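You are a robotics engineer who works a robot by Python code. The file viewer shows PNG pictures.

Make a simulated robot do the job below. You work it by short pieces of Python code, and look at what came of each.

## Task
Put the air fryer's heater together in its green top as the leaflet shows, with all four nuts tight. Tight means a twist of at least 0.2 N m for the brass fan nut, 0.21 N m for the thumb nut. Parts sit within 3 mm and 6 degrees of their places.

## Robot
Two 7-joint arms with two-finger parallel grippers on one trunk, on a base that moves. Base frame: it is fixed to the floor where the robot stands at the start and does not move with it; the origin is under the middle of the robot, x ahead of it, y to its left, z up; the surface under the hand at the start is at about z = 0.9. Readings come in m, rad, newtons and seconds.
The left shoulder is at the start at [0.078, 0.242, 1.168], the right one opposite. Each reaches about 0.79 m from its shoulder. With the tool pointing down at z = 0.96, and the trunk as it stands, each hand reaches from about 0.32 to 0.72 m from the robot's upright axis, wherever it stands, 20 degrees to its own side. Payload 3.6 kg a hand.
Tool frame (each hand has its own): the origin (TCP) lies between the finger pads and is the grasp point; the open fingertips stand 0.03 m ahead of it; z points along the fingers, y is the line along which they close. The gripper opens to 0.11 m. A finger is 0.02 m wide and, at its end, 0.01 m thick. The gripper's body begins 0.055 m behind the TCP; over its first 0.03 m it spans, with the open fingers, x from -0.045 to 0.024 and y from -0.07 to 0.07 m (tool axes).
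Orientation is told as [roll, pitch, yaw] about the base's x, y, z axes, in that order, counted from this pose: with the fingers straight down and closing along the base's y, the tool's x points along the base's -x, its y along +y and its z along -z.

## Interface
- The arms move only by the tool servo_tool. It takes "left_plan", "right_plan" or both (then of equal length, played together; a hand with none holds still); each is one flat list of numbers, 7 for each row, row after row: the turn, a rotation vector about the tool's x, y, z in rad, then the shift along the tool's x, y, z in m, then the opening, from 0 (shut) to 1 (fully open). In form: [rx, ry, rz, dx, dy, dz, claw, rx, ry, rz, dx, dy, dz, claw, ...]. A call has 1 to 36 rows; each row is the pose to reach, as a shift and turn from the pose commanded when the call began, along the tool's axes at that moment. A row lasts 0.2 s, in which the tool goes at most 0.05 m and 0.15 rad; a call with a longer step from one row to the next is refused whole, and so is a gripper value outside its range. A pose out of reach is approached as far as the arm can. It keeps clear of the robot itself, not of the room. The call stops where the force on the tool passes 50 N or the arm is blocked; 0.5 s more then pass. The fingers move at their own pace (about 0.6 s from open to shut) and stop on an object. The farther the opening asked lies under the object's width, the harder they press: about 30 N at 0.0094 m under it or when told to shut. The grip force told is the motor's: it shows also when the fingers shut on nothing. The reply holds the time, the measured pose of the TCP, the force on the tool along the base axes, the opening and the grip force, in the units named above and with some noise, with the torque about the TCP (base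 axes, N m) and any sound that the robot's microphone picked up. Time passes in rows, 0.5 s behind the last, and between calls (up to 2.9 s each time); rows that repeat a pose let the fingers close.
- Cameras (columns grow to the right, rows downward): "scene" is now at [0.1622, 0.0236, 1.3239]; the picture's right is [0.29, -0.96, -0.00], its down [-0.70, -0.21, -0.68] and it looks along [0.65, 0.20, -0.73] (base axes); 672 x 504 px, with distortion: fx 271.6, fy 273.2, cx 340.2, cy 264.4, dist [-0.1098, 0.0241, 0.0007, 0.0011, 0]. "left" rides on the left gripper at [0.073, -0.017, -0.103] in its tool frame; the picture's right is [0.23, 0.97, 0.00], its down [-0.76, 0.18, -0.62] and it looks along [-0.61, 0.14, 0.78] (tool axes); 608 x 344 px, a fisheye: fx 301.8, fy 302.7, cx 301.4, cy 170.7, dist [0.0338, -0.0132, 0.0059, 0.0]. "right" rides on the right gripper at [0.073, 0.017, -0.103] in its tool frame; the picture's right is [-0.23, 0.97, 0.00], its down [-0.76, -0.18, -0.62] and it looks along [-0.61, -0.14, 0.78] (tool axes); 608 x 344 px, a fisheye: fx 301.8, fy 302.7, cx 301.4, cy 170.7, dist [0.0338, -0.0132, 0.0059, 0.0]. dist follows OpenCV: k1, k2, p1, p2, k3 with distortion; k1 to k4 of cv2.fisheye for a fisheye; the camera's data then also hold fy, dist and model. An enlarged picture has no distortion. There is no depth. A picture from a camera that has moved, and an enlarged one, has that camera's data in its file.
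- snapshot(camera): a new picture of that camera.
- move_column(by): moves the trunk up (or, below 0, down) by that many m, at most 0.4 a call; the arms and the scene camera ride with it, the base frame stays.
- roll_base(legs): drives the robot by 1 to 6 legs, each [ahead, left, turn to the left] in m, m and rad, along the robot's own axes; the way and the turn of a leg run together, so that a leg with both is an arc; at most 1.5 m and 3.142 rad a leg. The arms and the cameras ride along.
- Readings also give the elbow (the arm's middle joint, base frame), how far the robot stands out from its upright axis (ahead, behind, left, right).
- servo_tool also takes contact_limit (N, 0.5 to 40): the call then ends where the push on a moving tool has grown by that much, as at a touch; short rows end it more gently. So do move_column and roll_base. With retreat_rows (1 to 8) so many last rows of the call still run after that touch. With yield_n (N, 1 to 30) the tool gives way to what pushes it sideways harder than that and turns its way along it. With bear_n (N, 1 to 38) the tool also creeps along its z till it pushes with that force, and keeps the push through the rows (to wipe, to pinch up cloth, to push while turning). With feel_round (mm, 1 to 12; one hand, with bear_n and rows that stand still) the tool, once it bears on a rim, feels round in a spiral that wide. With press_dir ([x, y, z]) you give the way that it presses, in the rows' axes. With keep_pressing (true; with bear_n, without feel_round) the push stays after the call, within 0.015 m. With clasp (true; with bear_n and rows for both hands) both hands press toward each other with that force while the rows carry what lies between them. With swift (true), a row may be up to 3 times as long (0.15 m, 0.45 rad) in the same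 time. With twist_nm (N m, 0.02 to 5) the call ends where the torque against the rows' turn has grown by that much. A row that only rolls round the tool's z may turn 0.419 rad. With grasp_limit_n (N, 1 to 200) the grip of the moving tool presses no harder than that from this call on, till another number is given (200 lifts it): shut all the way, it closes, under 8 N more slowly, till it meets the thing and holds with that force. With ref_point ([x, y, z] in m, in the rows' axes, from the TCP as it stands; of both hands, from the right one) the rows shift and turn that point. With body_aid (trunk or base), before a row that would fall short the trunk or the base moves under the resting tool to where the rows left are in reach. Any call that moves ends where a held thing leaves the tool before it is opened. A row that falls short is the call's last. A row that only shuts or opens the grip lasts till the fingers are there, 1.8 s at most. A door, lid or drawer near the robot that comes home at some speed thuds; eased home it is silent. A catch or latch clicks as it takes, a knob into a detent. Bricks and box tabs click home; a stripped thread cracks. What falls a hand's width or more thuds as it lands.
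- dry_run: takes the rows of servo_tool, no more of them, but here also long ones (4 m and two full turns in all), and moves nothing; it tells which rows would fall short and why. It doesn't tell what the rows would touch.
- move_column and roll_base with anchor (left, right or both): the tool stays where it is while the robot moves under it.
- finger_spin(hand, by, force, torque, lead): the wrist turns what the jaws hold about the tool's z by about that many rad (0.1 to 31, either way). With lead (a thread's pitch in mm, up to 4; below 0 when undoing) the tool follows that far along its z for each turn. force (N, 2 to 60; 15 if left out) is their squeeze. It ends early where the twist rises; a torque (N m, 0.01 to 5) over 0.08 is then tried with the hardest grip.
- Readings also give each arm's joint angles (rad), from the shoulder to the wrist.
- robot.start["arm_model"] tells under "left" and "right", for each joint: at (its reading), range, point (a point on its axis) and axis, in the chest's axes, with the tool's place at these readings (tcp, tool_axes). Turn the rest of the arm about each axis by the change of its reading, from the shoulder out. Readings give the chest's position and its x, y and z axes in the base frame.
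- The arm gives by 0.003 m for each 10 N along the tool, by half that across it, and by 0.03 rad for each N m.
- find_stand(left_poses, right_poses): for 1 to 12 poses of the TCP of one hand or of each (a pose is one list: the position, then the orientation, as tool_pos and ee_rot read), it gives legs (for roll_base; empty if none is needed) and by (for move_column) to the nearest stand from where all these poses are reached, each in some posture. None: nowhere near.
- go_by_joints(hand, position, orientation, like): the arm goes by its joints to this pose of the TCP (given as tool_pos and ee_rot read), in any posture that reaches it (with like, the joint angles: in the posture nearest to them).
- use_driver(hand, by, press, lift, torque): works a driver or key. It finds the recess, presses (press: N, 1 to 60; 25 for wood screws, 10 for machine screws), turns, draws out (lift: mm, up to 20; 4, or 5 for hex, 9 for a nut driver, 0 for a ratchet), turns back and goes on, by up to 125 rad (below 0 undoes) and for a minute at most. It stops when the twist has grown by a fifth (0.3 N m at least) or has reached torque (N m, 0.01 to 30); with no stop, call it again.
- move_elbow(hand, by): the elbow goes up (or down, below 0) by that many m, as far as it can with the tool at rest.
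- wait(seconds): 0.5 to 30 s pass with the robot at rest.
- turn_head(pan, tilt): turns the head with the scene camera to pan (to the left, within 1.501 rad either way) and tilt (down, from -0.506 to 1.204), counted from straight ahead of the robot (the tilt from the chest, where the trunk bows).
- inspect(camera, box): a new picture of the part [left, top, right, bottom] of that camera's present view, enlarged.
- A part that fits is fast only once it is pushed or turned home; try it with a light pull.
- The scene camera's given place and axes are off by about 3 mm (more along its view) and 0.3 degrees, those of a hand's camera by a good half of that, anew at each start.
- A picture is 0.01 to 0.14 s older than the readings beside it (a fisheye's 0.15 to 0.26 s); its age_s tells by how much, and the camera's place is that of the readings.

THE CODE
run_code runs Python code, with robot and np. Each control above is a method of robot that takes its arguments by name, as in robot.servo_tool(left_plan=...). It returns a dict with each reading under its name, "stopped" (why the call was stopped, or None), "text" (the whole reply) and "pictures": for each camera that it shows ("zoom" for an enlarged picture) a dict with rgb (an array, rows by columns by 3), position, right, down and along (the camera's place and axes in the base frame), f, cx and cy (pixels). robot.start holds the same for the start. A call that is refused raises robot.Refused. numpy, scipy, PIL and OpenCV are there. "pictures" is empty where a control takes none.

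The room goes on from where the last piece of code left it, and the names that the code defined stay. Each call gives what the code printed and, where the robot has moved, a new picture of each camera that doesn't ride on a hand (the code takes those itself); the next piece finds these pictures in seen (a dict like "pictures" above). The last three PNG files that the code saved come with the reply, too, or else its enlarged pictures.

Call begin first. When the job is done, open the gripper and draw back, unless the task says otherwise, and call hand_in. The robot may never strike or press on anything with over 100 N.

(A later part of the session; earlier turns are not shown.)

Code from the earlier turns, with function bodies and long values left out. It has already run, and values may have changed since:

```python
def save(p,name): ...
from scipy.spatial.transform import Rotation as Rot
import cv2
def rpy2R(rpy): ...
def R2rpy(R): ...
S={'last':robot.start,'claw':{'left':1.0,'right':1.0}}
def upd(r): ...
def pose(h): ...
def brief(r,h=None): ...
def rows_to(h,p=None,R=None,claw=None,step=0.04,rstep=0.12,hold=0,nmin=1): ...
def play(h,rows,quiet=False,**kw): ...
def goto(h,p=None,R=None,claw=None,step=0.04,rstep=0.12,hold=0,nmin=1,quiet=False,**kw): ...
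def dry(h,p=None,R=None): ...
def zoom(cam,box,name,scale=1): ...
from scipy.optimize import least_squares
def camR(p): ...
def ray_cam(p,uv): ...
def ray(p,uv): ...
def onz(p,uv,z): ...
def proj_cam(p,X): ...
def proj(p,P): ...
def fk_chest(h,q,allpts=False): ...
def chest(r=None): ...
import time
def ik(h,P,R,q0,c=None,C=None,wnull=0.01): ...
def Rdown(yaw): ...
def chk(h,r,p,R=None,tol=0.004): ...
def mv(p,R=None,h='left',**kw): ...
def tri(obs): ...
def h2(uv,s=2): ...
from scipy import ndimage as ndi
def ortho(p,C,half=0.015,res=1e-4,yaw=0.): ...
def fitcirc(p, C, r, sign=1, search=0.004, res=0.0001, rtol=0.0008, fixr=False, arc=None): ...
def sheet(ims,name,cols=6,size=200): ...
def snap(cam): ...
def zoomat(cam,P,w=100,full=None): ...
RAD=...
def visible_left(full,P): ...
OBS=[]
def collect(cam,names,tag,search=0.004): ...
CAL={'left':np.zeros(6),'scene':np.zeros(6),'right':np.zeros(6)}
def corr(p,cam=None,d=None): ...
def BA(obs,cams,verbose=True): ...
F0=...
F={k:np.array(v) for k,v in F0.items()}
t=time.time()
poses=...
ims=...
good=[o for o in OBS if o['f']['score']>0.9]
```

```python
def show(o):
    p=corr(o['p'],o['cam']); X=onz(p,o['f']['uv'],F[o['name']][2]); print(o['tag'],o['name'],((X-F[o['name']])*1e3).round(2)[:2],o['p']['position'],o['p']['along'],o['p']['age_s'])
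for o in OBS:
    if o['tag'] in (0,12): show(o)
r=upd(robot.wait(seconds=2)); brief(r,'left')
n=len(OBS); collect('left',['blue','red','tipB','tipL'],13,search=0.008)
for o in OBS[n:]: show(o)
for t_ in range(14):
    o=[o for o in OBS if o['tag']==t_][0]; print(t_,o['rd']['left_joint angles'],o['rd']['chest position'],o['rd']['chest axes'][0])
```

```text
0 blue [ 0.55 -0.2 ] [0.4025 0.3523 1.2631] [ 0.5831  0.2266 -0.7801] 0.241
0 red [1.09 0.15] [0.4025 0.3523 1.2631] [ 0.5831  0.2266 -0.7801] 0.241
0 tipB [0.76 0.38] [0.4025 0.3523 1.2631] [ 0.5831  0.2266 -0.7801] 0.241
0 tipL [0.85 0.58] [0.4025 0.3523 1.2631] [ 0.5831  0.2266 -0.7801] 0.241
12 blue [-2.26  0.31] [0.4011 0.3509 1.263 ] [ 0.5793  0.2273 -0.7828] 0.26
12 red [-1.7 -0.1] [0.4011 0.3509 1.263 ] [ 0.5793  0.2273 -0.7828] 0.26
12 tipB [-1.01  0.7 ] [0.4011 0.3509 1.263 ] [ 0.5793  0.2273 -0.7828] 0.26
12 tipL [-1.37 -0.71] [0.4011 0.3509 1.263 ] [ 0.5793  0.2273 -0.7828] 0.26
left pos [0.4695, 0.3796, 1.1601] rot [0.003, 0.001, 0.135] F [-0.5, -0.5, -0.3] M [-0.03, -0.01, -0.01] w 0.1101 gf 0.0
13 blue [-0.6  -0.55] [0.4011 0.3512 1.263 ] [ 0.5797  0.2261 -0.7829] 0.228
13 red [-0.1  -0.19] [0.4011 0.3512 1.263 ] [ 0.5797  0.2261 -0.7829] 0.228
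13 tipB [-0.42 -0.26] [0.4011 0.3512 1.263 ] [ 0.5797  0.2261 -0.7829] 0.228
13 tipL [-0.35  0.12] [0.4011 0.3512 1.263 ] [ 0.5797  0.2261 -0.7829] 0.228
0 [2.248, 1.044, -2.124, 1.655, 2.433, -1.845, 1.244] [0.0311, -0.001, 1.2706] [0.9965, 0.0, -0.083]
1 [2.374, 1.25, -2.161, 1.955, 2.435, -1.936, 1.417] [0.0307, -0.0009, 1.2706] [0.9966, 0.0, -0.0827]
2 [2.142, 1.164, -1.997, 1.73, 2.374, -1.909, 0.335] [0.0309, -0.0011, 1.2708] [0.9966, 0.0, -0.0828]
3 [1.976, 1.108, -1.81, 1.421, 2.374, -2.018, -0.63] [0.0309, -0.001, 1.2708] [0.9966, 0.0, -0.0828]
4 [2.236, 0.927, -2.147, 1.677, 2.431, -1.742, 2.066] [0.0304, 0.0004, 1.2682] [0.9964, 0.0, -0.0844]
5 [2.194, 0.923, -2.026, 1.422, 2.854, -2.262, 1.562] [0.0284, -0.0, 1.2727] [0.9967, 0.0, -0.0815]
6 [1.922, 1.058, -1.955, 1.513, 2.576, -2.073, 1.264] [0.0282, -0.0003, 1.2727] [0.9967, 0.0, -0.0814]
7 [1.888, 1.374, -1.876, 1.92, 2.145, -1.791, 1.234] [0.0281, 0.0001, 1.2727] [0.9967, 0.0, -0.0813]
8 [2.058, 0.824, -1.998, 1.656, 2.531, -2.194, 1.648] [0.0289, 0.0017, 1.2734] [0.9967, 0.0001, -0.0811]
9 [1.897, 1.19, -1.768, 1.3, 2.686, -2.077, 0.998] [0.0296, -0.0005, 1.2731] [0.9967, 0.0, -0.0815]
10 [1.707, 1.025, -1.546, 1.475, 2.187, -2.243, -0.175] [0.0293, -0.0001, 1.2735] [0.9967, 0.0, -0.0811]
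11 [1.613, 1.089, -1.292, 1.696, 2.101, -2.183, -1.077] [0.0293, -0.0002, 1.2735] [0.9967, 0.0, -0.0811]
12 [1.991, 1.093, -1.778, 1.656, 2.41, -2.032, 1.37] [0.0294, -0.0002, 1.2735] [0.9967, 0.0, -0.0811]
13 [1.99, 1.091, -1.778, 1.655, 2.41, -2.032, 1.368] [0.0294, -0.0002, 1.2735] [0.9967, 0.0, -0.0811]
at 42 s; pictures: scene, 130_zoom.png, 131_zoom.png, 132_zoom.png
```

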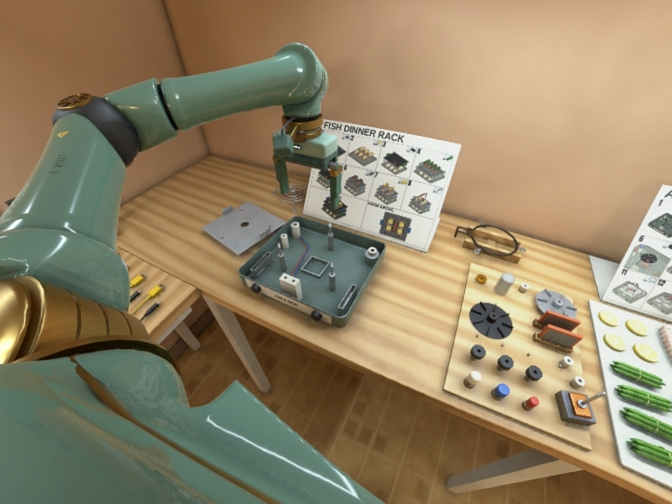

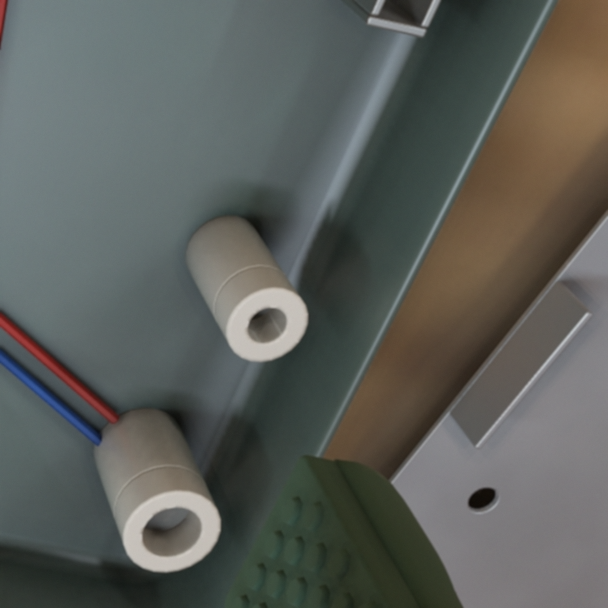

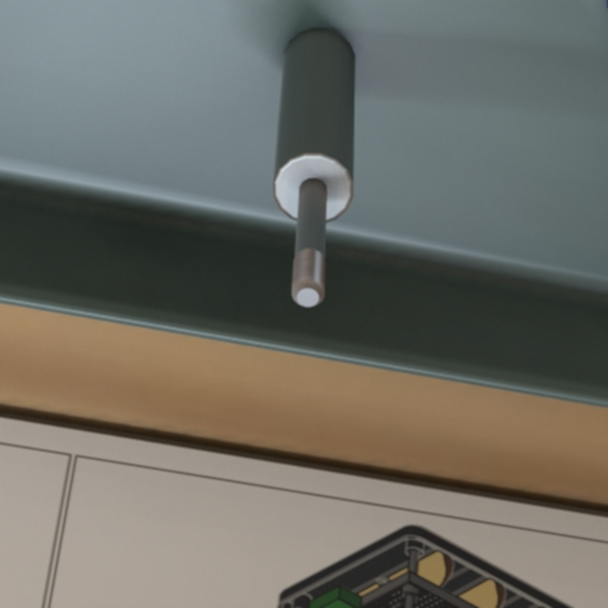

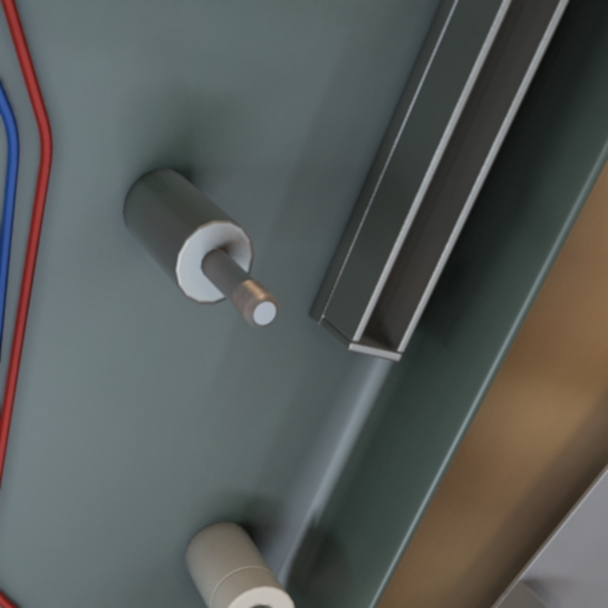

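```python
for i in range(8):
    r=upd(robot.wait(seconds=0.5))
    z=robot.inspect(camera='left',box=[330,60,430,160])['pictures']['zoom']; z['cam']='left'
    f=fitcirc(corr(z),F['red'],0.0045,1,search=0.003,rtol=0.0002)
    print(f['uv'].round(2),((f['X']-F['red'])*1e3).round(2)[:2],z['position'],z['along'],z['right'],r['left_tool_pos'],r['left_ee_rot'])
sheet([f['vis']],'a.png')
```

```text
[395.11 287.48] [-0.12 -0.3 ] [0.4011 0.3512 1.263 ] [ 0.5797  0.2261 -0.7829] [-0.3573  0.934   0.0052] [0.4695, 0.3796, 1.1601] [0.003, 0.001, 0.135]
[395.08 287.46] [-0.12 -0.3 ] [0.4011 0.3512 1.263 ] [ 0.5797  0.2261 -0.7829] [-0.3573  0.934   0.0052] [0.4695, 0.3796, 1.1601] [0.003, 0.001, 0.135]
[395.13 287.52] [-0.14 -0.31] [0.4011 0.3512 1.263 ] [ 0.5796  0.2261 -0.7829] [-0.3574  0.934   0.0051] [0.4695, 0.3796, 1.1601] [0.003, 0.001, 0.135]
[395.17 287.49] [-0.14 -0.3 ] [0.4011 0.3512 1.263 ] [ 0.5797  0.2261 -0.7829] [-0.3574  0.934   0.0051] [0.4695, 0.3796, 1.1601] [0.003, 0.001, 0.135]
[395.12 287.49] [-0.13 -0.3 ] [0.4011 0.3512 1.263 ] [ 0.5797  0.2261 -0.7829] [-0.3573  0.934   0.0052] [0.4695, 0.3796, 1.1601] [0.003, 0.001, 0.135]
[395.07 287.46] [-0.12 -0.31] [0.4011 0.3512 1.263 ] [ 0.5797  0.2261 -0.7829] [-0.3573  0.934   0.0052] [0.4695, 0.3796, 1.1601] [0.003, 0.001, 0.135]
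[395.08 287.48] [-0.12 -0.3 ] [0.4011 0.3512 1.263 ] [ 0.5797  0.2261 -0.7829] [-0.3573  0.934   0.0052] [0.4695, 0.3796, 1.1601] [0.003, 0.001, 0.135]
[395.07 287.46] [-0.12 -0.3 ] [0.4011 0.3512 1.263 ] [ 0.5797  0.2261 -0.7829] [-0.3573  0.934   0.0052] [0.4695, 0.3796, 1.1601] [0.003, 0.001, 0.135]
at 46 s; pictures: scene, a.png
```

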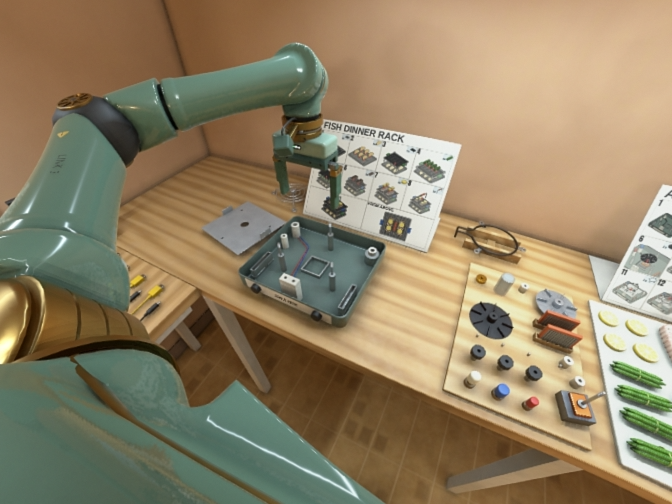

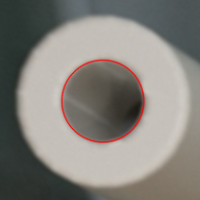

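```python
def settle(t=1.5): return upd(robot.wait(seconds=t))
OBS_old=OBS; OBS=[o for o in OBS_old if o['tag']==13]
def collect(cam,names,tag,search=0.004):
    full=corr(snap(cam),cam); ims=[]
    for k in names:
        if cam=='left' and not visible_left(full,F[k]): continue
        z=zoomat(cam,F[k],w=100 if cam!='scene' else 110,full=full)
        if z is None: continue
        f=fitcirc(corr(z),np.array(F[k]),*RAD[k],search=search,rtol=0.0004)
        if f is None: continue
        OBS.append(dict(cam=cam,name=k,p=z,tag=tag,f=f,rd=S['last']))
        v=f['vis'].copy(); cv2.putText(v,'%d %s %.2f'%(len(OBS)-1,k,f['score']),(2,16),0,0.5,(255,255,0),1); ims.append(v)
    return ims
RAD['bulb']=(0.0062,1);RAD['tL']=RAD['tR']=(0.0039,1);RAD['red']=(0.0043,1);RAD['blue']=(0.0072,1)
poses=[([0.40,0.38,1.16],[0,0,0.14]),([0.48,0.33,1.15],[0,0,0.9]),([0.44,0.40,1.10],[0,0.3,0.14]),([0.40,0.42,1.07],[0,0,0.14]),([0.46,0.33,1.14],[0.3,0.15,0.14]),([0.46,0.46,1.14],[-0.3,0.15,0.14]),([0.45,0.40,1.14],[0,0,-0.8]),([0.49,0.45,1.15],[0,0,-1.6]),([0.50,0.44,1.12],[0,0.25,-1.4]),([0.50,0.40,1.16],[0,0.25,-2.4]),([0.48,0.46,1.08],[0,0,-0.5]),([0.50,0.30,1.07],[0,0,0.14])]
ims=[]
for i,(P,rpy) in enumerate(poses):
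    r=mv(P,rpy2R(rpy),quiet=True); settle(2); ims+=collect('left',RAD,i+20,search=0.005)
sheet(ims,'a.png',cols=10,size=130)
good=[o for o in OBS if o['f']['score']>0.9]
s=BA(good,['left'])
```

```text
left rot mrad [ 0.6 -2.8  2. ] t mm [-0.    1.39 -4.35]
blue [0.5566 0.5246 0.9471]
bulb [0.5945 0.2829 0.9463]
red [0.5003 0.5161 0.9471]
tL [0.3748 0.3851 0.9731]
tR [0.3781 0.3635 0.973 ]
tipB [0.5684 0.4028 0.999 ]
tipL [0.4309 0.4567 1.0002]
tipR [0.4534 0.3109 0.9988]
rms 0.47849800279587634
13 blue [-0.02 -0.06] 7.13 | 13 red [-0.   -0.04] 4.24 | 13 tipB [ 0.03 -0.08] 1.98 | 13 tipL [0.51 0.08] 1.98 | 20 blue [-1.02 -0.12] 7.29 | 20 red [-0.85 -0.12] 4.32 | 20 tL [-0.48 -0.09] 3.89 | 20 tR [-0.48 -0.11] 3.9 | 20 tipL [-0.47  0.07] 2.01 | 20 tipR [-1.11 -0.31] 2.01 | 21 red [0.71 0.72] 4.31 | 21 bulb [-0.08 -0.09] 6.36 | 21 tL [0.59 0.88] 3.92 | 21 tR [0.59 0.88] 3.9 | 21 tipB [ 0.28 -0.05] 2.02 | 21 tipR [ 0.34 -0.04] 2.0 | 22 red [-1.07  0.2 ] 4.34 | 22 tL [-1.2   0.59] 3.84 | 22 tR [-1.1   0.67] 3.88 | 22 tipL [-0.93  0.17] 2.02 | 23 red [ 0.28 -0.51] 4.33 | 23 tL [ 0.75 -0.59] 3.97 | 23 tR [ 0.84 -0.59] 3.99 | 23 tipL [ 0.41 -0.37] 2.03 | 24 blue [ 0.44 -0.01] 7.29 | 24 red [0.53 0.09] 4.3 | 24 tipR [0.24 0.19] 2.02 | 25 blue [-0.14  0.18] 7.31 | 25 red [-0.16  0.16] 4.36 | 25 tipB [-0.36  0.27] 2.05 | 25 tipL [-0.17  0.14] 2.03 | 25 tipR [-0.1   0.56] 2.04 | 26 blue [-0.07 -0.29] 7.28 | 26 red [ 0.16 -0.26] 4.33 | 26 bulb [0.48 0.03] 6.32 | 26 tipB [ 0.17 -0.35] 2.05 | 26 tipR [ 0.57 -0.36] 2.04 | 27 bulb [-0.2   0.12] 6.3 | 27 tipB [-0.82 -0.08] 2.0 | 27 tipL [-1.35 -0.23] 2.02 | 27 tipR [-0.8  -0.07] 2.06 | 28 blue [ 0.15 -0.1 ] 7.32 | 28 red [ 0.25 -0.2 ] 4.39 | 28 tipB [ 0.5  -0.07] 2.0 | 28 tipL [ 0.07 -0.41] 2.01 | 29 tL [0.13 0.01] 3.92 | 29 tR [0.16 0.04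] 3.91 | 29 tipB [0.92 0.16] 2.02 | 29 tipR [0.78 0.1 ] 2.06 | 30 red [-0.38  0.4 ] 4.35 | 30 tipL [-0.34  0.48] 2.01 | 31 red [-0.11 -0.49] 4.3 | 31 bulb [ 0.03 -0.09] 6.36 |
at 91 s; pictures: scene, a.png
```

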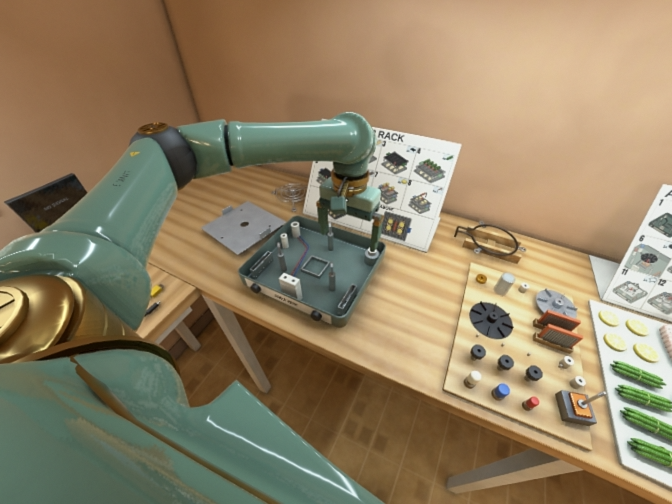

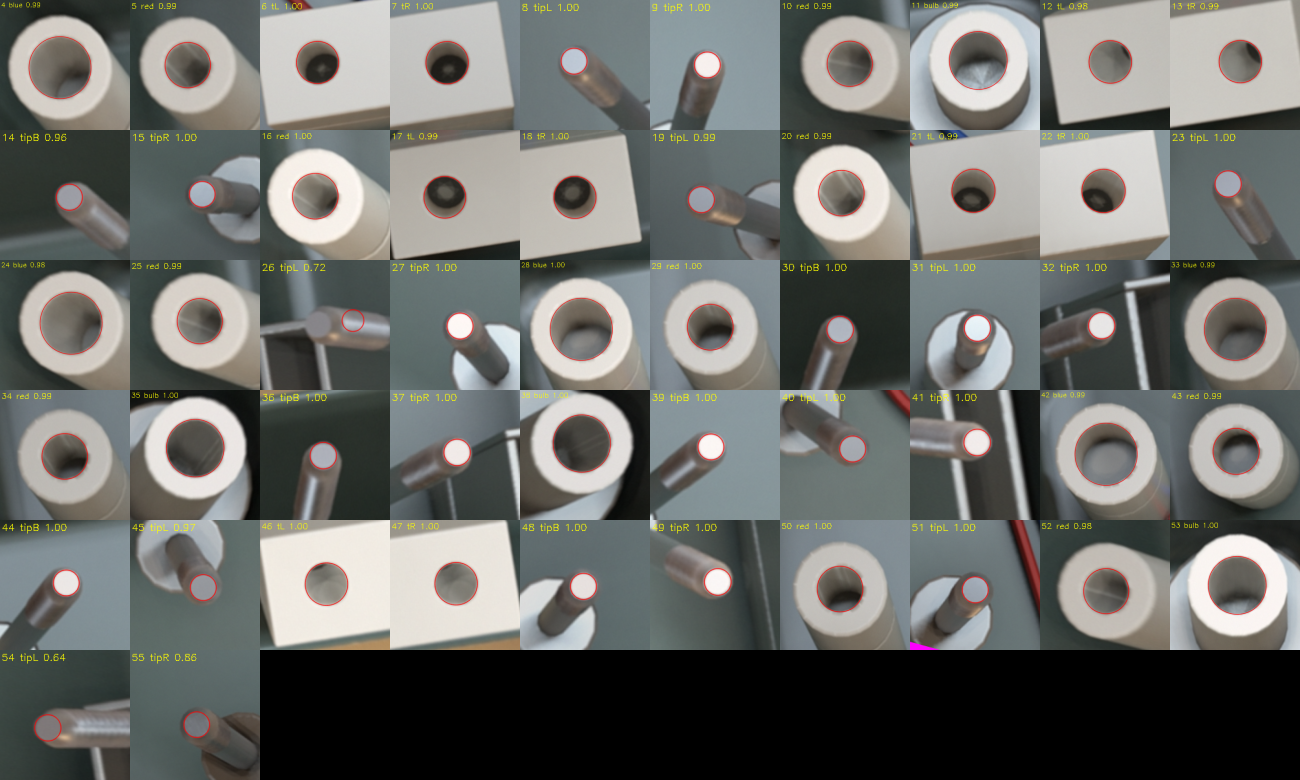

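```python
def jac(rd,h='left'):
    c,C=chest(rd); P,R,pts,axs=fk_chest(h,rd[h+'_joint angles'],True)
    return (C@pts.T).T+c,(C@axs.T).T
def BA2(obs,sig_c=3e-3,sig_v=1e-3,sig_pix=0.05,verbose=True):
    names=sorted({o['name'] for o in obs}); tags=sorted({o['tag'] for o in obs})
    J={t:jac([o for o in obs if o['tag']==t][0]['rd']) for t in tags}
    nN=len(names)
    x0=np.r_[CAL['left'],np.zeros(7),np.concatenate([F[n] for n in names]),np.zeros(7*len(tags))]
    base=[(corr(o['p'],'left',np.zeros(6))) for o in obs]
    def res(x,det=False):
        out=[];dq=x[13+3*nN:].reshape(-1,7); Rd=Rot.from_rotvec(x[:3]).as_matrix()
        for o,p in zip(obs,base):
            pts,axs=J[o['tag']]; d=x[6:13]+dq[tags.index(o['tag'])]
            Rc=camR(p); pos=p['position']+Rc@x[3:6]; Rc=Rc@Rd
            w=d@axs; pos=pos+d@np.cross(axs,pos-pts); Rc=Rc+np.cross(w,Rc.T).T
            X=x[13+3*names.index(o['name']):][:3]
            Xc=(X-pos)@Rc; uv=o['f']['uv']
            out.append((Xc[:2]-Xc[2]*(uv-[p['cx'],p['cy']])/p['f'])*1000)
        if det: return np.array(out)
        return np.r_[np.concatenate(out)/sig_pix,x[:6]/np.array([.003]*3+[.003]*3),x[6:13]/sig_c,dq.ravel()/sig_v]
    s=least_squares(res,x0,x_scale=1e-3,max_nfev=15)
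    x=s.x; cov=np.linalg.inv(s.jac.T@s.jac); sd=np.sqrt(np.diag(cov))
    print('cost',s.cost*2,'cam',(x[:6]*1e3).round(2),'sd',(sd[:6]*1e3).round(2)); print('joint',(x[6:13]*1e3).round(2),(sd[6:13]*1e3).round(2),'rms',np.sqrt((res(x,True)**2).mean()))
    G={n:x[13+3*i:][:3] for i,n in enumerate(names)}
    if verbose:
        for i,n in enumerate(names): print(n,G[n].round(4),(sd[13+3*i:][:3]*1e3).round(2))
        print((x[13+3*nN:].reshape(-1,7)*1e3).round(1))
    return x,G
x,G=BA2(good,sig_c=3e-3,sig_v=1e-5,sig_pix=0.3,verbose=False)
x,G=BA2(good,sig_c=1e-5,sig_v=1e-3,verbose=False)
x,G=BA2(good)
```

```text
cost 231.29968937716367 cam [-0.47 -2.63  1.24  0.18  1.33 -4.72] sd [1.07 1.76 1.91 0.43 0.35 0.49]
joint [ 0.33 -0.52 -2.6  -1.93  3.86 -2.3  -3.42] [3.   1.14 0.86 1.45 0.98 1.1  2.26] rms 0.43476125003268756
cost 100.26878883355337 cam [-2.7  -4.47  2.53  0.34  0.38 -2.94] sd [0.58 0.88 1.2  0.23 0.32 0.63]
joint [ 0.  0. -0.  0.  0. -0. -0.] [0.01 0.01 0.01 0.01 0.01 0.01 0.01] rms 0.02642977454907586
cost 94.5062983103396 cam [-2.85 -2.84  0.18  0.14  0.38 -2.89] sd [0.61 1.46 1.88 0.26 0.33 0.69]
joint [ 0.08  0.62  0.2   2.6   2.46 -1.32 -1.9 ] [3.   1.93 1.65 1.84 1.72 1.73 2.31] rms 0.026589766945055902
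blue [0.5562 0.523  0.947 ] [1.33 1.16 1.73]
bulb [0.5918 0.2828 0.9473] [1.25 1.41 1.84]
red [0.5001 0.5147 0.9469] [1.28 1.06 1.55]
tL [0.3746 0.3843 0.973 ] [1.1  0.94 1.17]
tR [0.3778 0.3627 0.973 ] [1.1  0.97 1.18]
tipB [0.5672 0.4019 0.9989] [1.08 1.22 1.74]
tipL [0.4309 0.4558 0.999 ] [1.05 0.94 1.32]
tipR [0.4524 0.3108 0.9992] [1.03 1.1  1.41]
[[-0.5  1.1  0.1  0.3  0.   0.3 -1.1]
 [ 0.3 -0.4  0.7 -0.   1.5  1.  -0.4]
 [ 0.8 -0.2 -0.6  1.1  0.7 -1.6  0.5]
 [ 0.  -1.7  1.1 -0.8  0.1  2.6  1.2]
 [-0.1  0.1 -0.4  1.2 -0.6 -1.1  0. ]
 [ 0.2  0.2 -0.4 -0.2 -0.1 -0.2  0.5]
 [-0.1 -0.3 -0.2 -0.4  0.1 -0.   0.3]
 [-0.7 -0.  -0.4 -1.  -1.2 -0.7 -1.3]
 [ 0.3  2.1 -0.5  1.4  1.8 -1.5 -0. ]
 [ 0.1 -0.1  0.2 -0.5 -1.  -0.1 -0.7]
 [ 0.6 -1.1  0.7 -0.1 -1.3  0.3 -0.1]
 [ 0.4 -0.   0.3  0.2  0.9  0.5  1.4]
 [-1.3  0.3 -0.6 -0.9 -0.7  0.3 -0.6]]
at 91 s; pictures: none, as the robot has not moved
```

```python
a=0.085
TM={'blue':[0.092,0.122,0],'red':[0.035,0.122,0],'bulb':[0.092,-0.122,0],'tL':[-0.109,0.011,0.026],'tR':[-0.109,-0.011,0.026],'tipB':[a,0,0.052],'tipL':[-a/2,a*.8660254,0.052],'tipR':[-a/2,-a*.8660254,0.052]}
TM={k:np.array(v,float) for k,v in TM.items()}
def BA3(obs,sig_c=2e-3,sig_v=1e-3,sig_pix=0.04):
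    tags=sorted({o['tag'] for o in obs})
    J={t:jac([o for o in obs if o['tag']==t][0]['rd']) for t in tags}
    x0=np.r_[CAL['left'],np.zeros(7),0.4835,0.3895,0.947,0.1475,np.zeros(7*len(tags))]
    base=[(corr(o['p'],'left',np.zeros(6))) for o in obs]
    def res(x,det=False):
        out=[];dq=x[17:].reshape(-1,7); Rd=Rot.from_rotvec(x[:3]).as_matrix(); Rt=Rot.from_euler('z',x[16]).as_matrix()
        for o,p in zip(obs,base):
            pts,axs=J[o['tag']]; d=x[6:13]+dq[tags.index(o['tag'])]
            Rc=camR(p); pos=p['position']+Rc@x[3:6]; Rc=Rc@Rd
            w=d@axs; pos=pos+d@np.cross(axs,pos-pts); Rc=Rc+np.cross(w,Rc.T).T
            X=x[13:16]+Rt@TM[o['name']]
            Xc=(X-pos)@Rc; uv=o['f']['uv']
            out.append((Xc[:2]-Xc[2]*(uv-[p['cx'],p['cy']])/p['f'])*1000)
        if det: return np.array(out)
        return np.r_[np.concatenate(out)/sig_pix,x[:6]/np.array([.003]*3+[.002]*3),x[6:13]/sig_c,dq.ravel()/sig_v]
    s=least_squares(res,x0,x_scale=1e-3,max_nfev=15)
    x=s.x; sd=np.sqrt(np.diag(np.linalg.inv(s.jac.T@s.jac)))
    print('cost',s.cost*2,'cam',(x[:6]*1e3).round(2),'sd',(sd[:6]*1e3).round(2)); print('joint',(x[6:13]*1e3).round(2),'rms',np.sqrt((res(x,True)**2).mean()),'top',x[13:17].round(4),(sd[13:17]*1e3).round(2))
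    return x
x=BA3(good); x=BA3(good,sig_c=1e-5)
CAL['left']=x[:6].copy()
TOP={'t':x[13:16].copy(),'R':Rot.from_euler('z',x[16]).as_matrix()}
def T2B(X): return TOP['t']+np.array(X,float)@TOP['R'].T
def B2T(X): return (np.array(X,float)-TOP['t'])@TOP['R']
def topyaw(): return np.arctan2(TOP['R'][1,0],TOP['R'][0,0])
def solve_top(obs,st=0.002,syaw=0.004,stilt=0.003,sz=0.001,sig=0.04):
    t0=TOP['t'].copy(); y0=topyaw(); ps=[corr(o['p']) for o in obs]
    def mk(x): return t0+x[:3],Rot.from_rotvec([x[3],x[4],0]).as_matrix()@Rot.from_euler('z',y0+x[5]).as_matrix()
    def res(x):
        t,R=mk(x); out=[]
        for o,p in zip(obs,ps):
            Xc=(t+R@TM[o['name']]-p['position'])@camR(p)
            out.append((Xc[:2]-Xc[2]*(o['f']['uv']-[p['cx'],p['cy']])/p['f'])*1000/sig)
        return np.r_[np.concatenate(out),x[:2]/st,(t[2]-ZT)/sz,x[3:5]/stilt,x[5]/syaw]
    s=least_squares(res,np.zeros(6),x_scale=1e-3); t,R=mk(s.x)
    return t,R,s.x,s.fun[:2*len(obs)]*sig
ZT=TOP['t'][2]
def locate(names=None,search=0.004,st=0.002,syaw=0.004,cam='left',chk_vis=True,name=None):
    full=corr(snap(cam),cam); obs=[];ims=[]
    for k in (names or TM):
        X=T2B(TM[k])
        if chk_vis and cam=='left' and not visible_left(full,X): continue
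        z=zoomat(cam,X,w=100,full=full)
        if z is None: continue
        f=fitcirc(corr(z),X,*RAD[k],search=search,rtol=0.0002)
        if f is None: continue
        v=f['vis'].copy(); cv2.putText(v,'%s %.2f'%(k,f['score']),(2,16),0,0.5,(255,255,0),1); ims.append(v)
        if f['score']>0.88: obs.append(dict(name=k,p=z,f=f))
    S['lims']=ims
    if name: sheet(ims,name,cols=8,size=150)
    if not obs: print('locate: nothing seen'); return []
    t,R,x,e=solve_top(obs,st,syaw); TOP['t'],TOP['R']=t,R
    print('locate',[o['name'] for o in obs],'shift mm',(x[:3]*1e3).round(2),'tilt/yaw mrad',(x[3:]*1e3).round(1),'maxres',np.abs(e).max().round(2),'t',t.round(4))
    return obs
def grid(im,half,res,step=0.005,c=(0,0),up=1):
    im=cv2.resize(im,None,fx=up,fy=up,interpolation=cv2.INTER_CUBIC) if up!=1 else im.copy()
    n=(im.shape[0]-1)/2; res=res/up; ov=im.copy()
    for ax in (0,1):
        for g in np.arange(np.ceil((c[ax]-half)/step),np.floor((c[ax]+half)/step)+1)*step:
            k=int(round(n-(g-c[ax])/res))
            if ax==0: cv2.line(ov,(0,k),(im.shape[1],k),(0,255,255),1); cv2.putText(im,'%g'%round(g*1e3,1),(1,k-2),0,0.4,(255,0,0),1);cv2.putText(ov,'%g'%round(g*1e3,1),(1,k-2),0,0.4,(255,0,0),1)
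            else: cv2.line(ov,(k,0),(k,im.shape[0]),(0,255,255),1); cv2.putText(im,'%g'%round(g*1e3,1),(k+2,11),0,0.4,(255,0,0),1);cv2.putText(ov,'%g'%round(g*1e3,1),(k+2,11),0,0.4,(255,0,0),1)
    return cv2.addWeighted(im,0.7,ov,0.3,0)
def intop(p):
    p=dict(corr(p)); p['position']=B2T(p['position'])
    for k in ('right','down','along'): p[k]=p[k]@TOP['R']
    p.pop('raw'); return p
VW={}
for i,(P,rpy) in enumerate([([0.41,0.38,1.19],[0,0.1,0.14]),([0.49,0.39,1.17],[0,0.25,-2.6])]):
    mv(P,rpy2R(rpy),quiet=True); settle(2); locate()
    full=corr(snap('left'),'left')
    for k,X in {'frame':[0,0,-0.03],'slotL':[-0.07,0.13,-0.015],'slotR':[-0.07,-0.13,-0.015]}.items():
        z=zoomat('left',T2B(X),w=130,full=full)
        if z is not None: VW[k,i]=intop(z)
sheet([v['rgb'] for v in VW.values()],'a.png',cols=3,size=450); print(list(VW))
```

```text
cost 155.4462123840937 cam [-3.53 -3.7   1.84  0.36  0.39 -3.91] sd [0.44 1.21 1.59 0.22 0.29 0.45]
joint [ 0.01 -0.12 -0.41  1.81  0.68 -0.77 -1.61] rms 0.03200859147647204 top [0.4839 0.3899 0.9466 0.1463] [0.29 0.72 0.6  2.01]
cost 162.1856077945229 cam [-3.12 -5.    3.8   0.55  0.42 -3.89] sd [0.37 0.72 1.01 0.19 0.29 0.43]
joint [-0. -0. -0.  0.  0. -0. -0.] rms 0.03257394390371176 top [0.4842 0.3904 0.9466 0.1476] [0.12 0.17 0.51 1.19]
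locate ['blue', 'red', 'tL', 'tR', 'tipL', 'tipR'] shift mm [-0.58  0.26  1.76] tilt/yaw mrad [-0.6 -0.   0.6] maxres 0.05 t [0.4836 0.3907 0.9483]
locate ['bulb', 'tL', 'tR', 'tipB', 'tipR'] shift mm [ 0.76 -0.03 -1.46] tilt/yaw mrad [-0.8  1.  -0.3] maxres 0.05 t [0.4844 0.3906 0.9469]
[('frame', 0), ('slotL', 0), ('slotR', 0), ('frame', 1), ('slotL', 1), ('slotR', 1)]
at 101 s; pictures: scene, a.png
```

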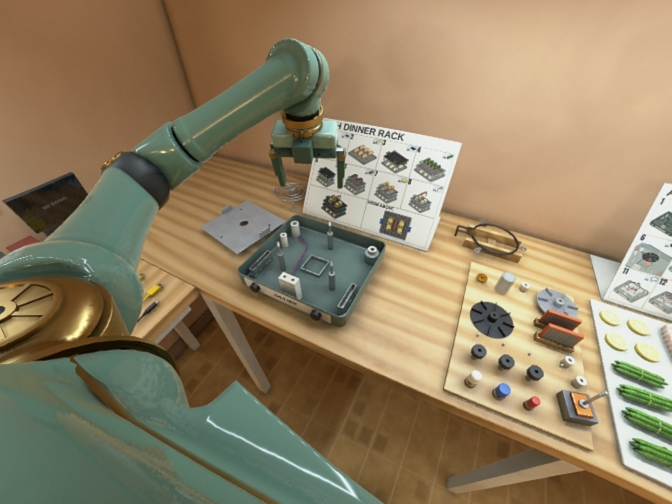

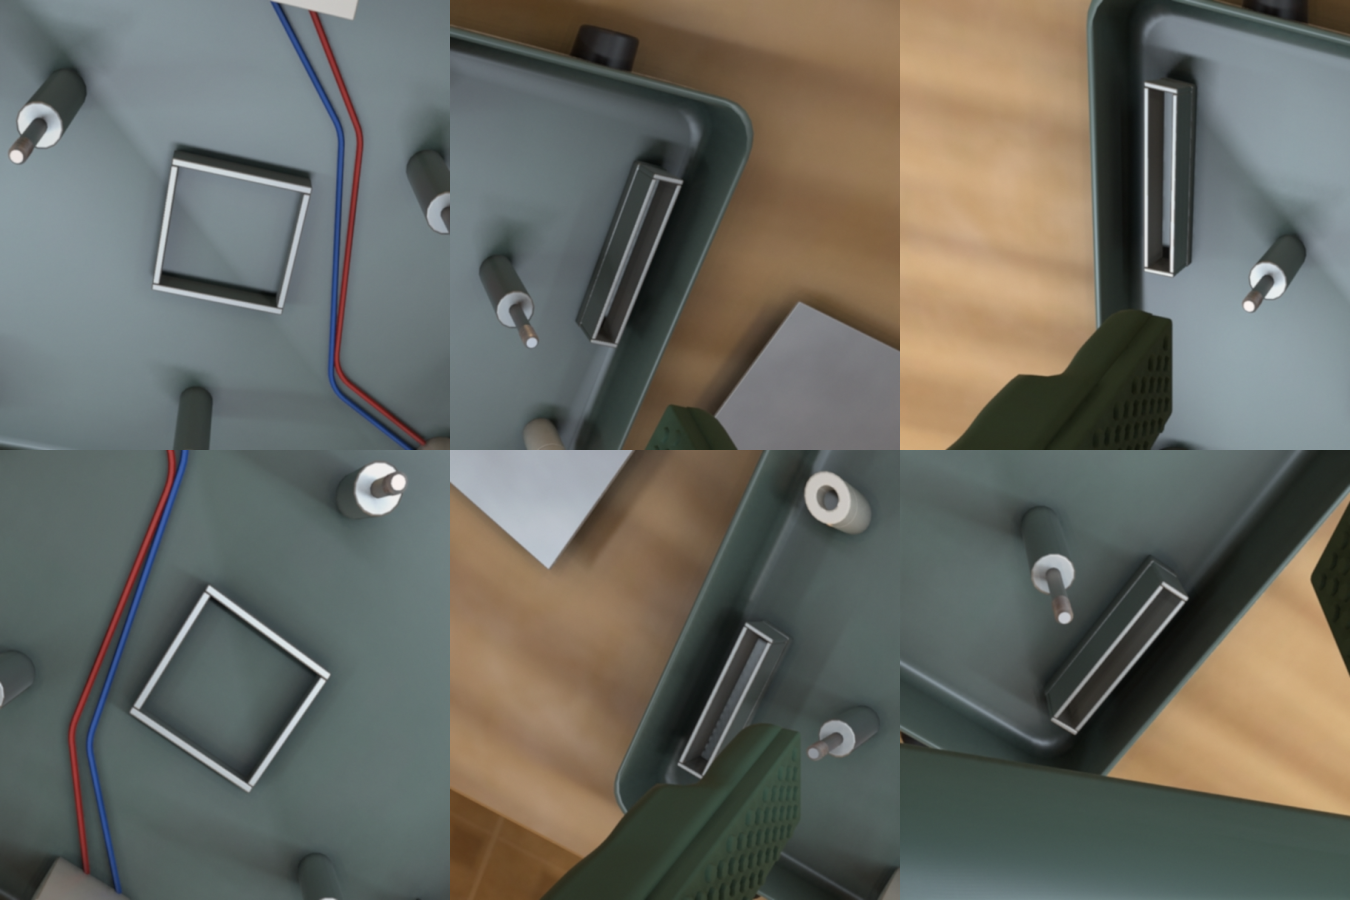

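```python
def best_h(ps,C,half,zs_,res=2e-4):
    out=[]
    for z_ in zs_:
        I=[ortho(p,[C[0],C[1],z_],half,res).astype(float)[...,1] for p in ps]
        I=[np.clip(i-ndi.gaussian_filter(i,12),0,None) for i in I]
        out.append((I[0]*I[1]).sum()/np.sqrt((I[0]**2).sum()*(I[1]**2).sum()))
    k=int(np.argmax(out)); return zs_[k],out[k]
ims=[]
for k,C in {'frame':[0,0],'slotL':[-0.07,0.125],'slotR':[-0.07,-0.125]}.items():
    zb,sc_=best_h([VW[k,0],VW[k,1]],C,0.04,np.arange(-0.04,0.0,0.00025)); print(k,zb,sc_)
    I=(ortho(VW[k,0],[*C,zb],0.045,1.5e-4).astype(float)+ortho(VW[k,1],[*C,zb],0.045,1.5e-4))/2
    ims.append(grid(I.astype(np.uint8),0.045,1.5e-4,0.01,C))
sheet(ims,'a.png',cols=3,size=601)
```

```text
frame -0.030499999999999992 0.9431460675705843
slotL -0.015499999999999979 0.8174573335192753
slotR -0.012999999999999977 0.8829523490589887
at 101 s; pictures: a.png
```

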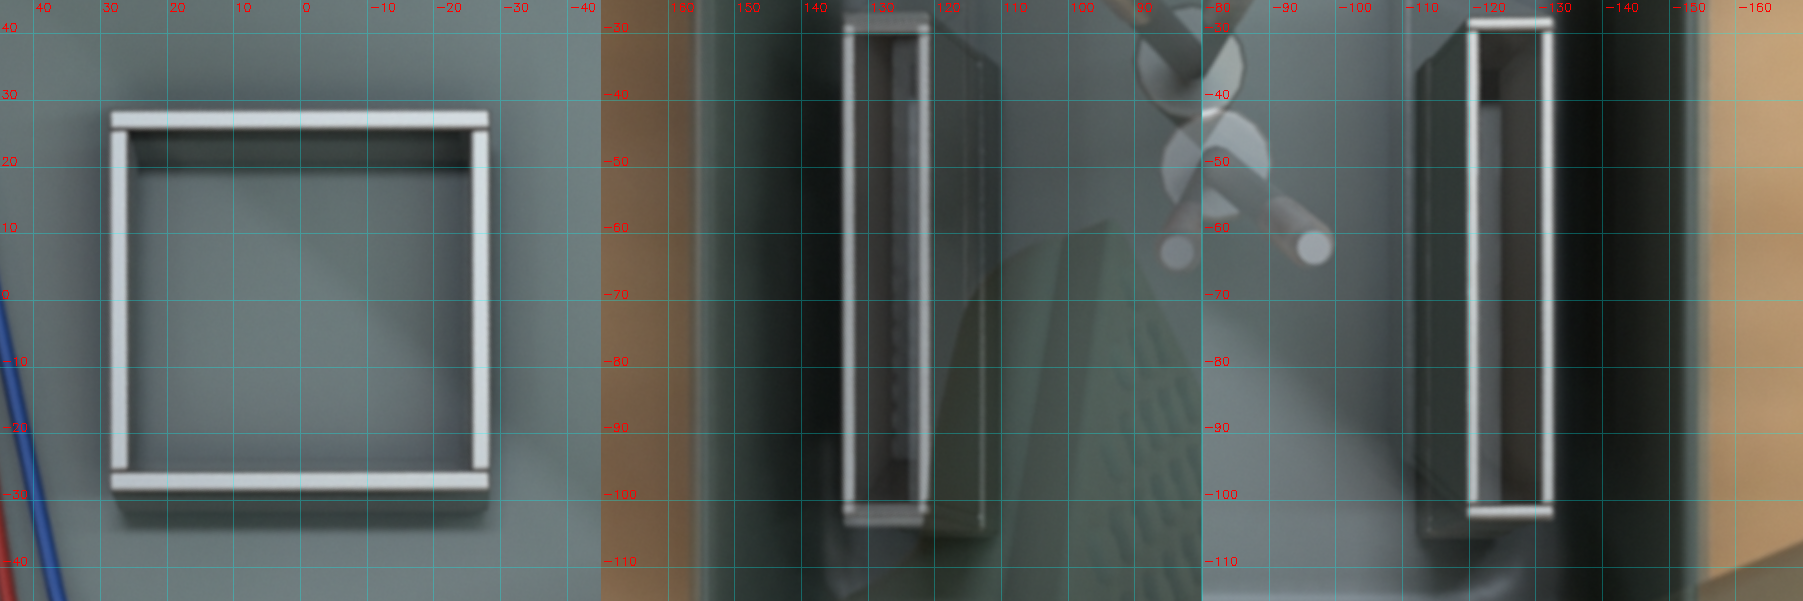

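```python
TH=0.1476
def uv2xy(u,v): return np.array([u*np.cos(TH)-v*np.sin(TH),u*np.sin(TH)+v*np.cos(TH)])
def xy2uv(p): return np.array([p[0]*np.cos(TH)+p[1]*np.sin(TH),-p[0]*np.sin(TH)+p[1]*np.cos(TH)])
def UVZ(u,v,z): return np.r_[uv2xy(u,v),z]
def rob(): return np.array(S['last']['robot x, y, heading'])
def rel(a,l,z):
    x,y,h=rob(); return np.array([x+a*np.cos(h)-l*np.sin(h),y+a*np.sin(h)+l*np.cos(h),z])
def drive(u,v,**kw):
    x,y,h=rob(); legs=[]
    if abs(h-TH)>0.03: legs.append([0,0,float(TH-h)]); h=TH
    d=uv2xy(u,v)-[x,y]
    legs.append([float(d[0]*np.cos(h)+d[1]*np.sin(h)),float(-d[0]*np.sin(h)+d[1]*np.cos(h)),0.])
    r=upd(robot.roll_base(legs=legs,**kw)); print('drive ->',xy2uv(rob()).round(4),rob()[2],'stands out',r['stands out']); brief(r,'left'); return r
mv([0.47,0.22,1.15],Rdown(0.0))
drive(0.0,-0.36)
r=upd(robot.turn_head(pan=0.35,tilt=0.85)); settle(1)
print(S['last']['text'])
```

```text
left pos [0.469, 0.2192, 1.1503] rot [0.001, 0.001, 0.007] F [-0.1, -0.2, 0.6] M [0.01, -0.02, -0.03] w 0.1101 gf 0.0
drive -> [-0.0031 -0.3657] 0.143 stands out [0.524, 0.281, 0.51, 0.571]
left pos [0.4849, -0.08, 1.1503] rot [0.0, 0.0, 0.145] F [0.3, 0.6, 0.0] M [0.01, 0.0, 0.0] w 0.1101 gf 0.1
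time_s: 111.9
left_tool_pos: [0.4841, -0.0796, 1.1502]
left_ee_rot: [-0.002, 0.0, 0.145]
left_contact_force: [0.1, -0.2, 0.6]
left_mean force: [-0.19, 0.04, -0.04]
left_moment: [-0.04, -0.01, -0.02]
left_grip_width: 0.1101
left_grip_force: 0.0
left_joint angles: [1.936, 0.785, -1.712, 1.768, 2.403, -1.936, 1.602]
left_elbow: [0.2705, 0.1144, 1.3288]
right_tool_pos: [0.4292, -0.6192, 1.2908]
right_ee_rot: [-0.001, -0.009, 0.133]
right_contact_force: [0.2, -0.8, -0.9]
right_mean force: [0.16, 0.0, 0.17]
right_moment: [-0.05, -0.01, 0.01]
right_grip_width: 0.11
right_grip_force: 0.1
right_joint angles: [2.965, 0.993, -2.407, 2.04, -1.564, 2.012, -3.016]
right_elbow: [0.2383, -0.8318, 1.4406]
trunk travel left (down, up): [-0.381, 0.382]
robot x, y, heading: [0.0506, -0.362, 0.143]
stands out: [0.524, 0.281, 0.51, 0.57]
chest position: [0.0809, -0.3583, 1.2682]
chest axes: [[0.9865, 0.1402, -0.085], [-0.1407, 0.9901, 0.0], [0.0842, 0.0119, 0.9964]]
head pan, tilt: [0.349, 0.85]
at 112 s; pictures: scene
```

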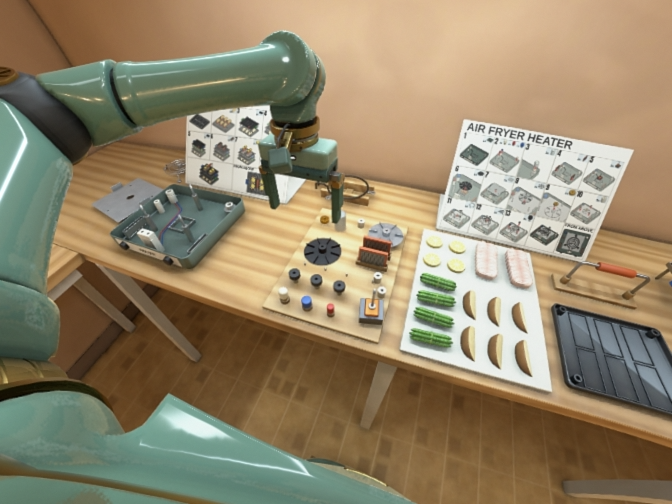

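```python
p=zoom('scene',[550,148,630,208],'z1.png',1.8)
p=zoom('scene',[444,172,524,232],'z2.png',1.8)
p=zoom('scene',[520,190,604,260],'z3.png',1.8)
```

```text
at 112 s; pictures: z1.png, z2.png, z3.png
```

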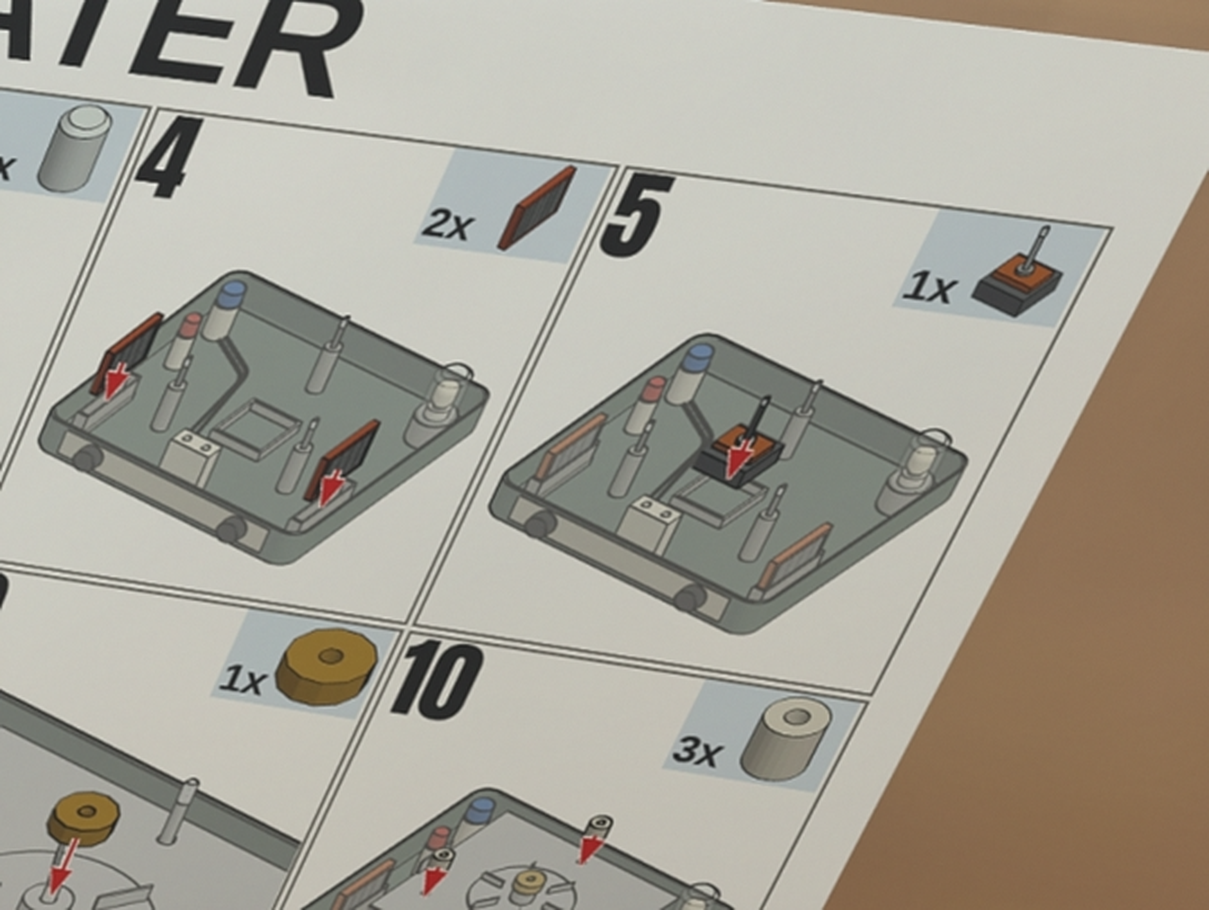

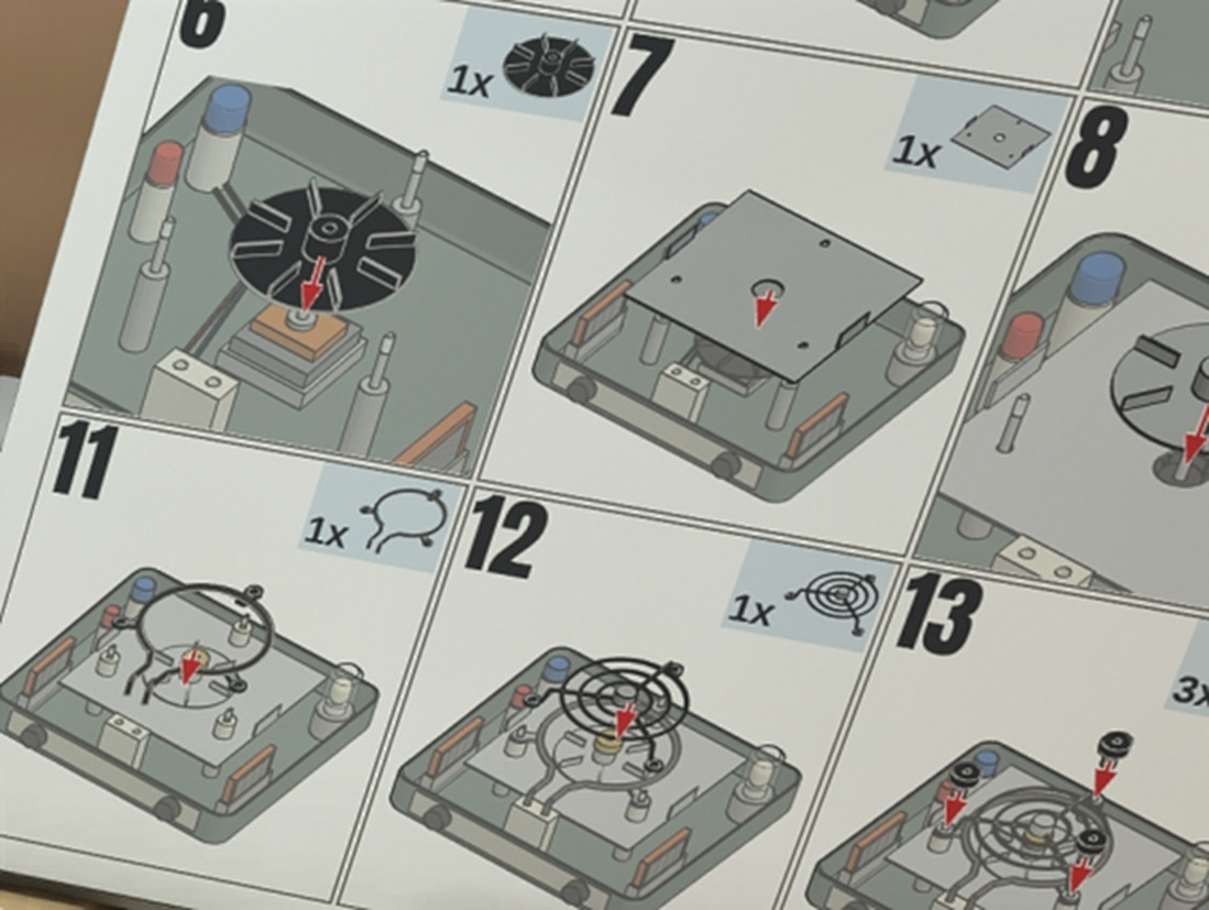

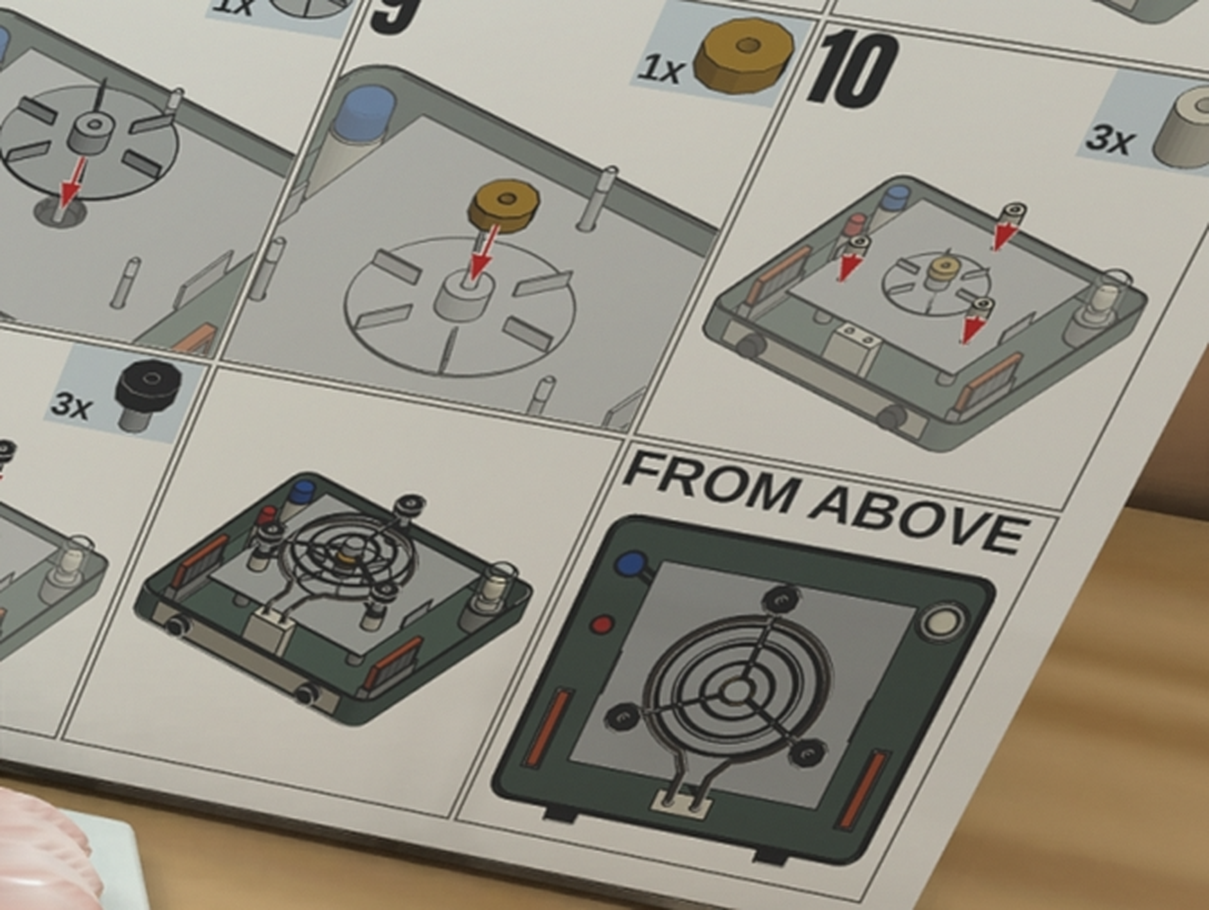

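```python
def lz(box,cam='left'):
    z=robot.inspect(camera=cam,box=[float(b) for b in box])['pictures']['zoom']; z['cam']=cam; return corr(z)
def inuv(p):
    q=dict(p); Rt=Rot.from_euler('z',TH).as_matrix(); q['position']=np.array(p['position'])@Rt
    for k in ('right','down','along'): q[k]=np.array(p[k])@Rt
    q.pop('raw',None); return q
mv(UVZ(0.41,-0.17,1.12),Rdown(TH)); settle(2)
A1=lz([190,0,400,210]); f1=corr(snap('left'),'left')
mv(UVZ(0.44,-0.17,1.12),rpy2R([0,0.1,TH-1.5])); settle(2)
A2=lz([190,0,400,210]); f2=corr(snap('left'),'left')
sheet([f1['rgb'],f2['rgb']],'a.png',cols=2,size=760)
sheet([A1['rgb'],A2['rgb']],'b.png',cols=2,size=608)
```

```text
left pos [0.4295, -0.1088, 1.1188] rot [0.0, -0.002, 0.145] F [0.2, -0.7, 0.6] M [0.0, 0.0, 0.04] w 0.1101 gf 0.0
left pos [0.462, -0.1021, 1.1203] rot [0.0, 0.104, -1.354] F [-0.9, 0.3, 0.4] M [0.01, 0.0, 0.01] w 0.1101 gf 0.1
at 120 s; pictures: scene, a.png, b.png
```

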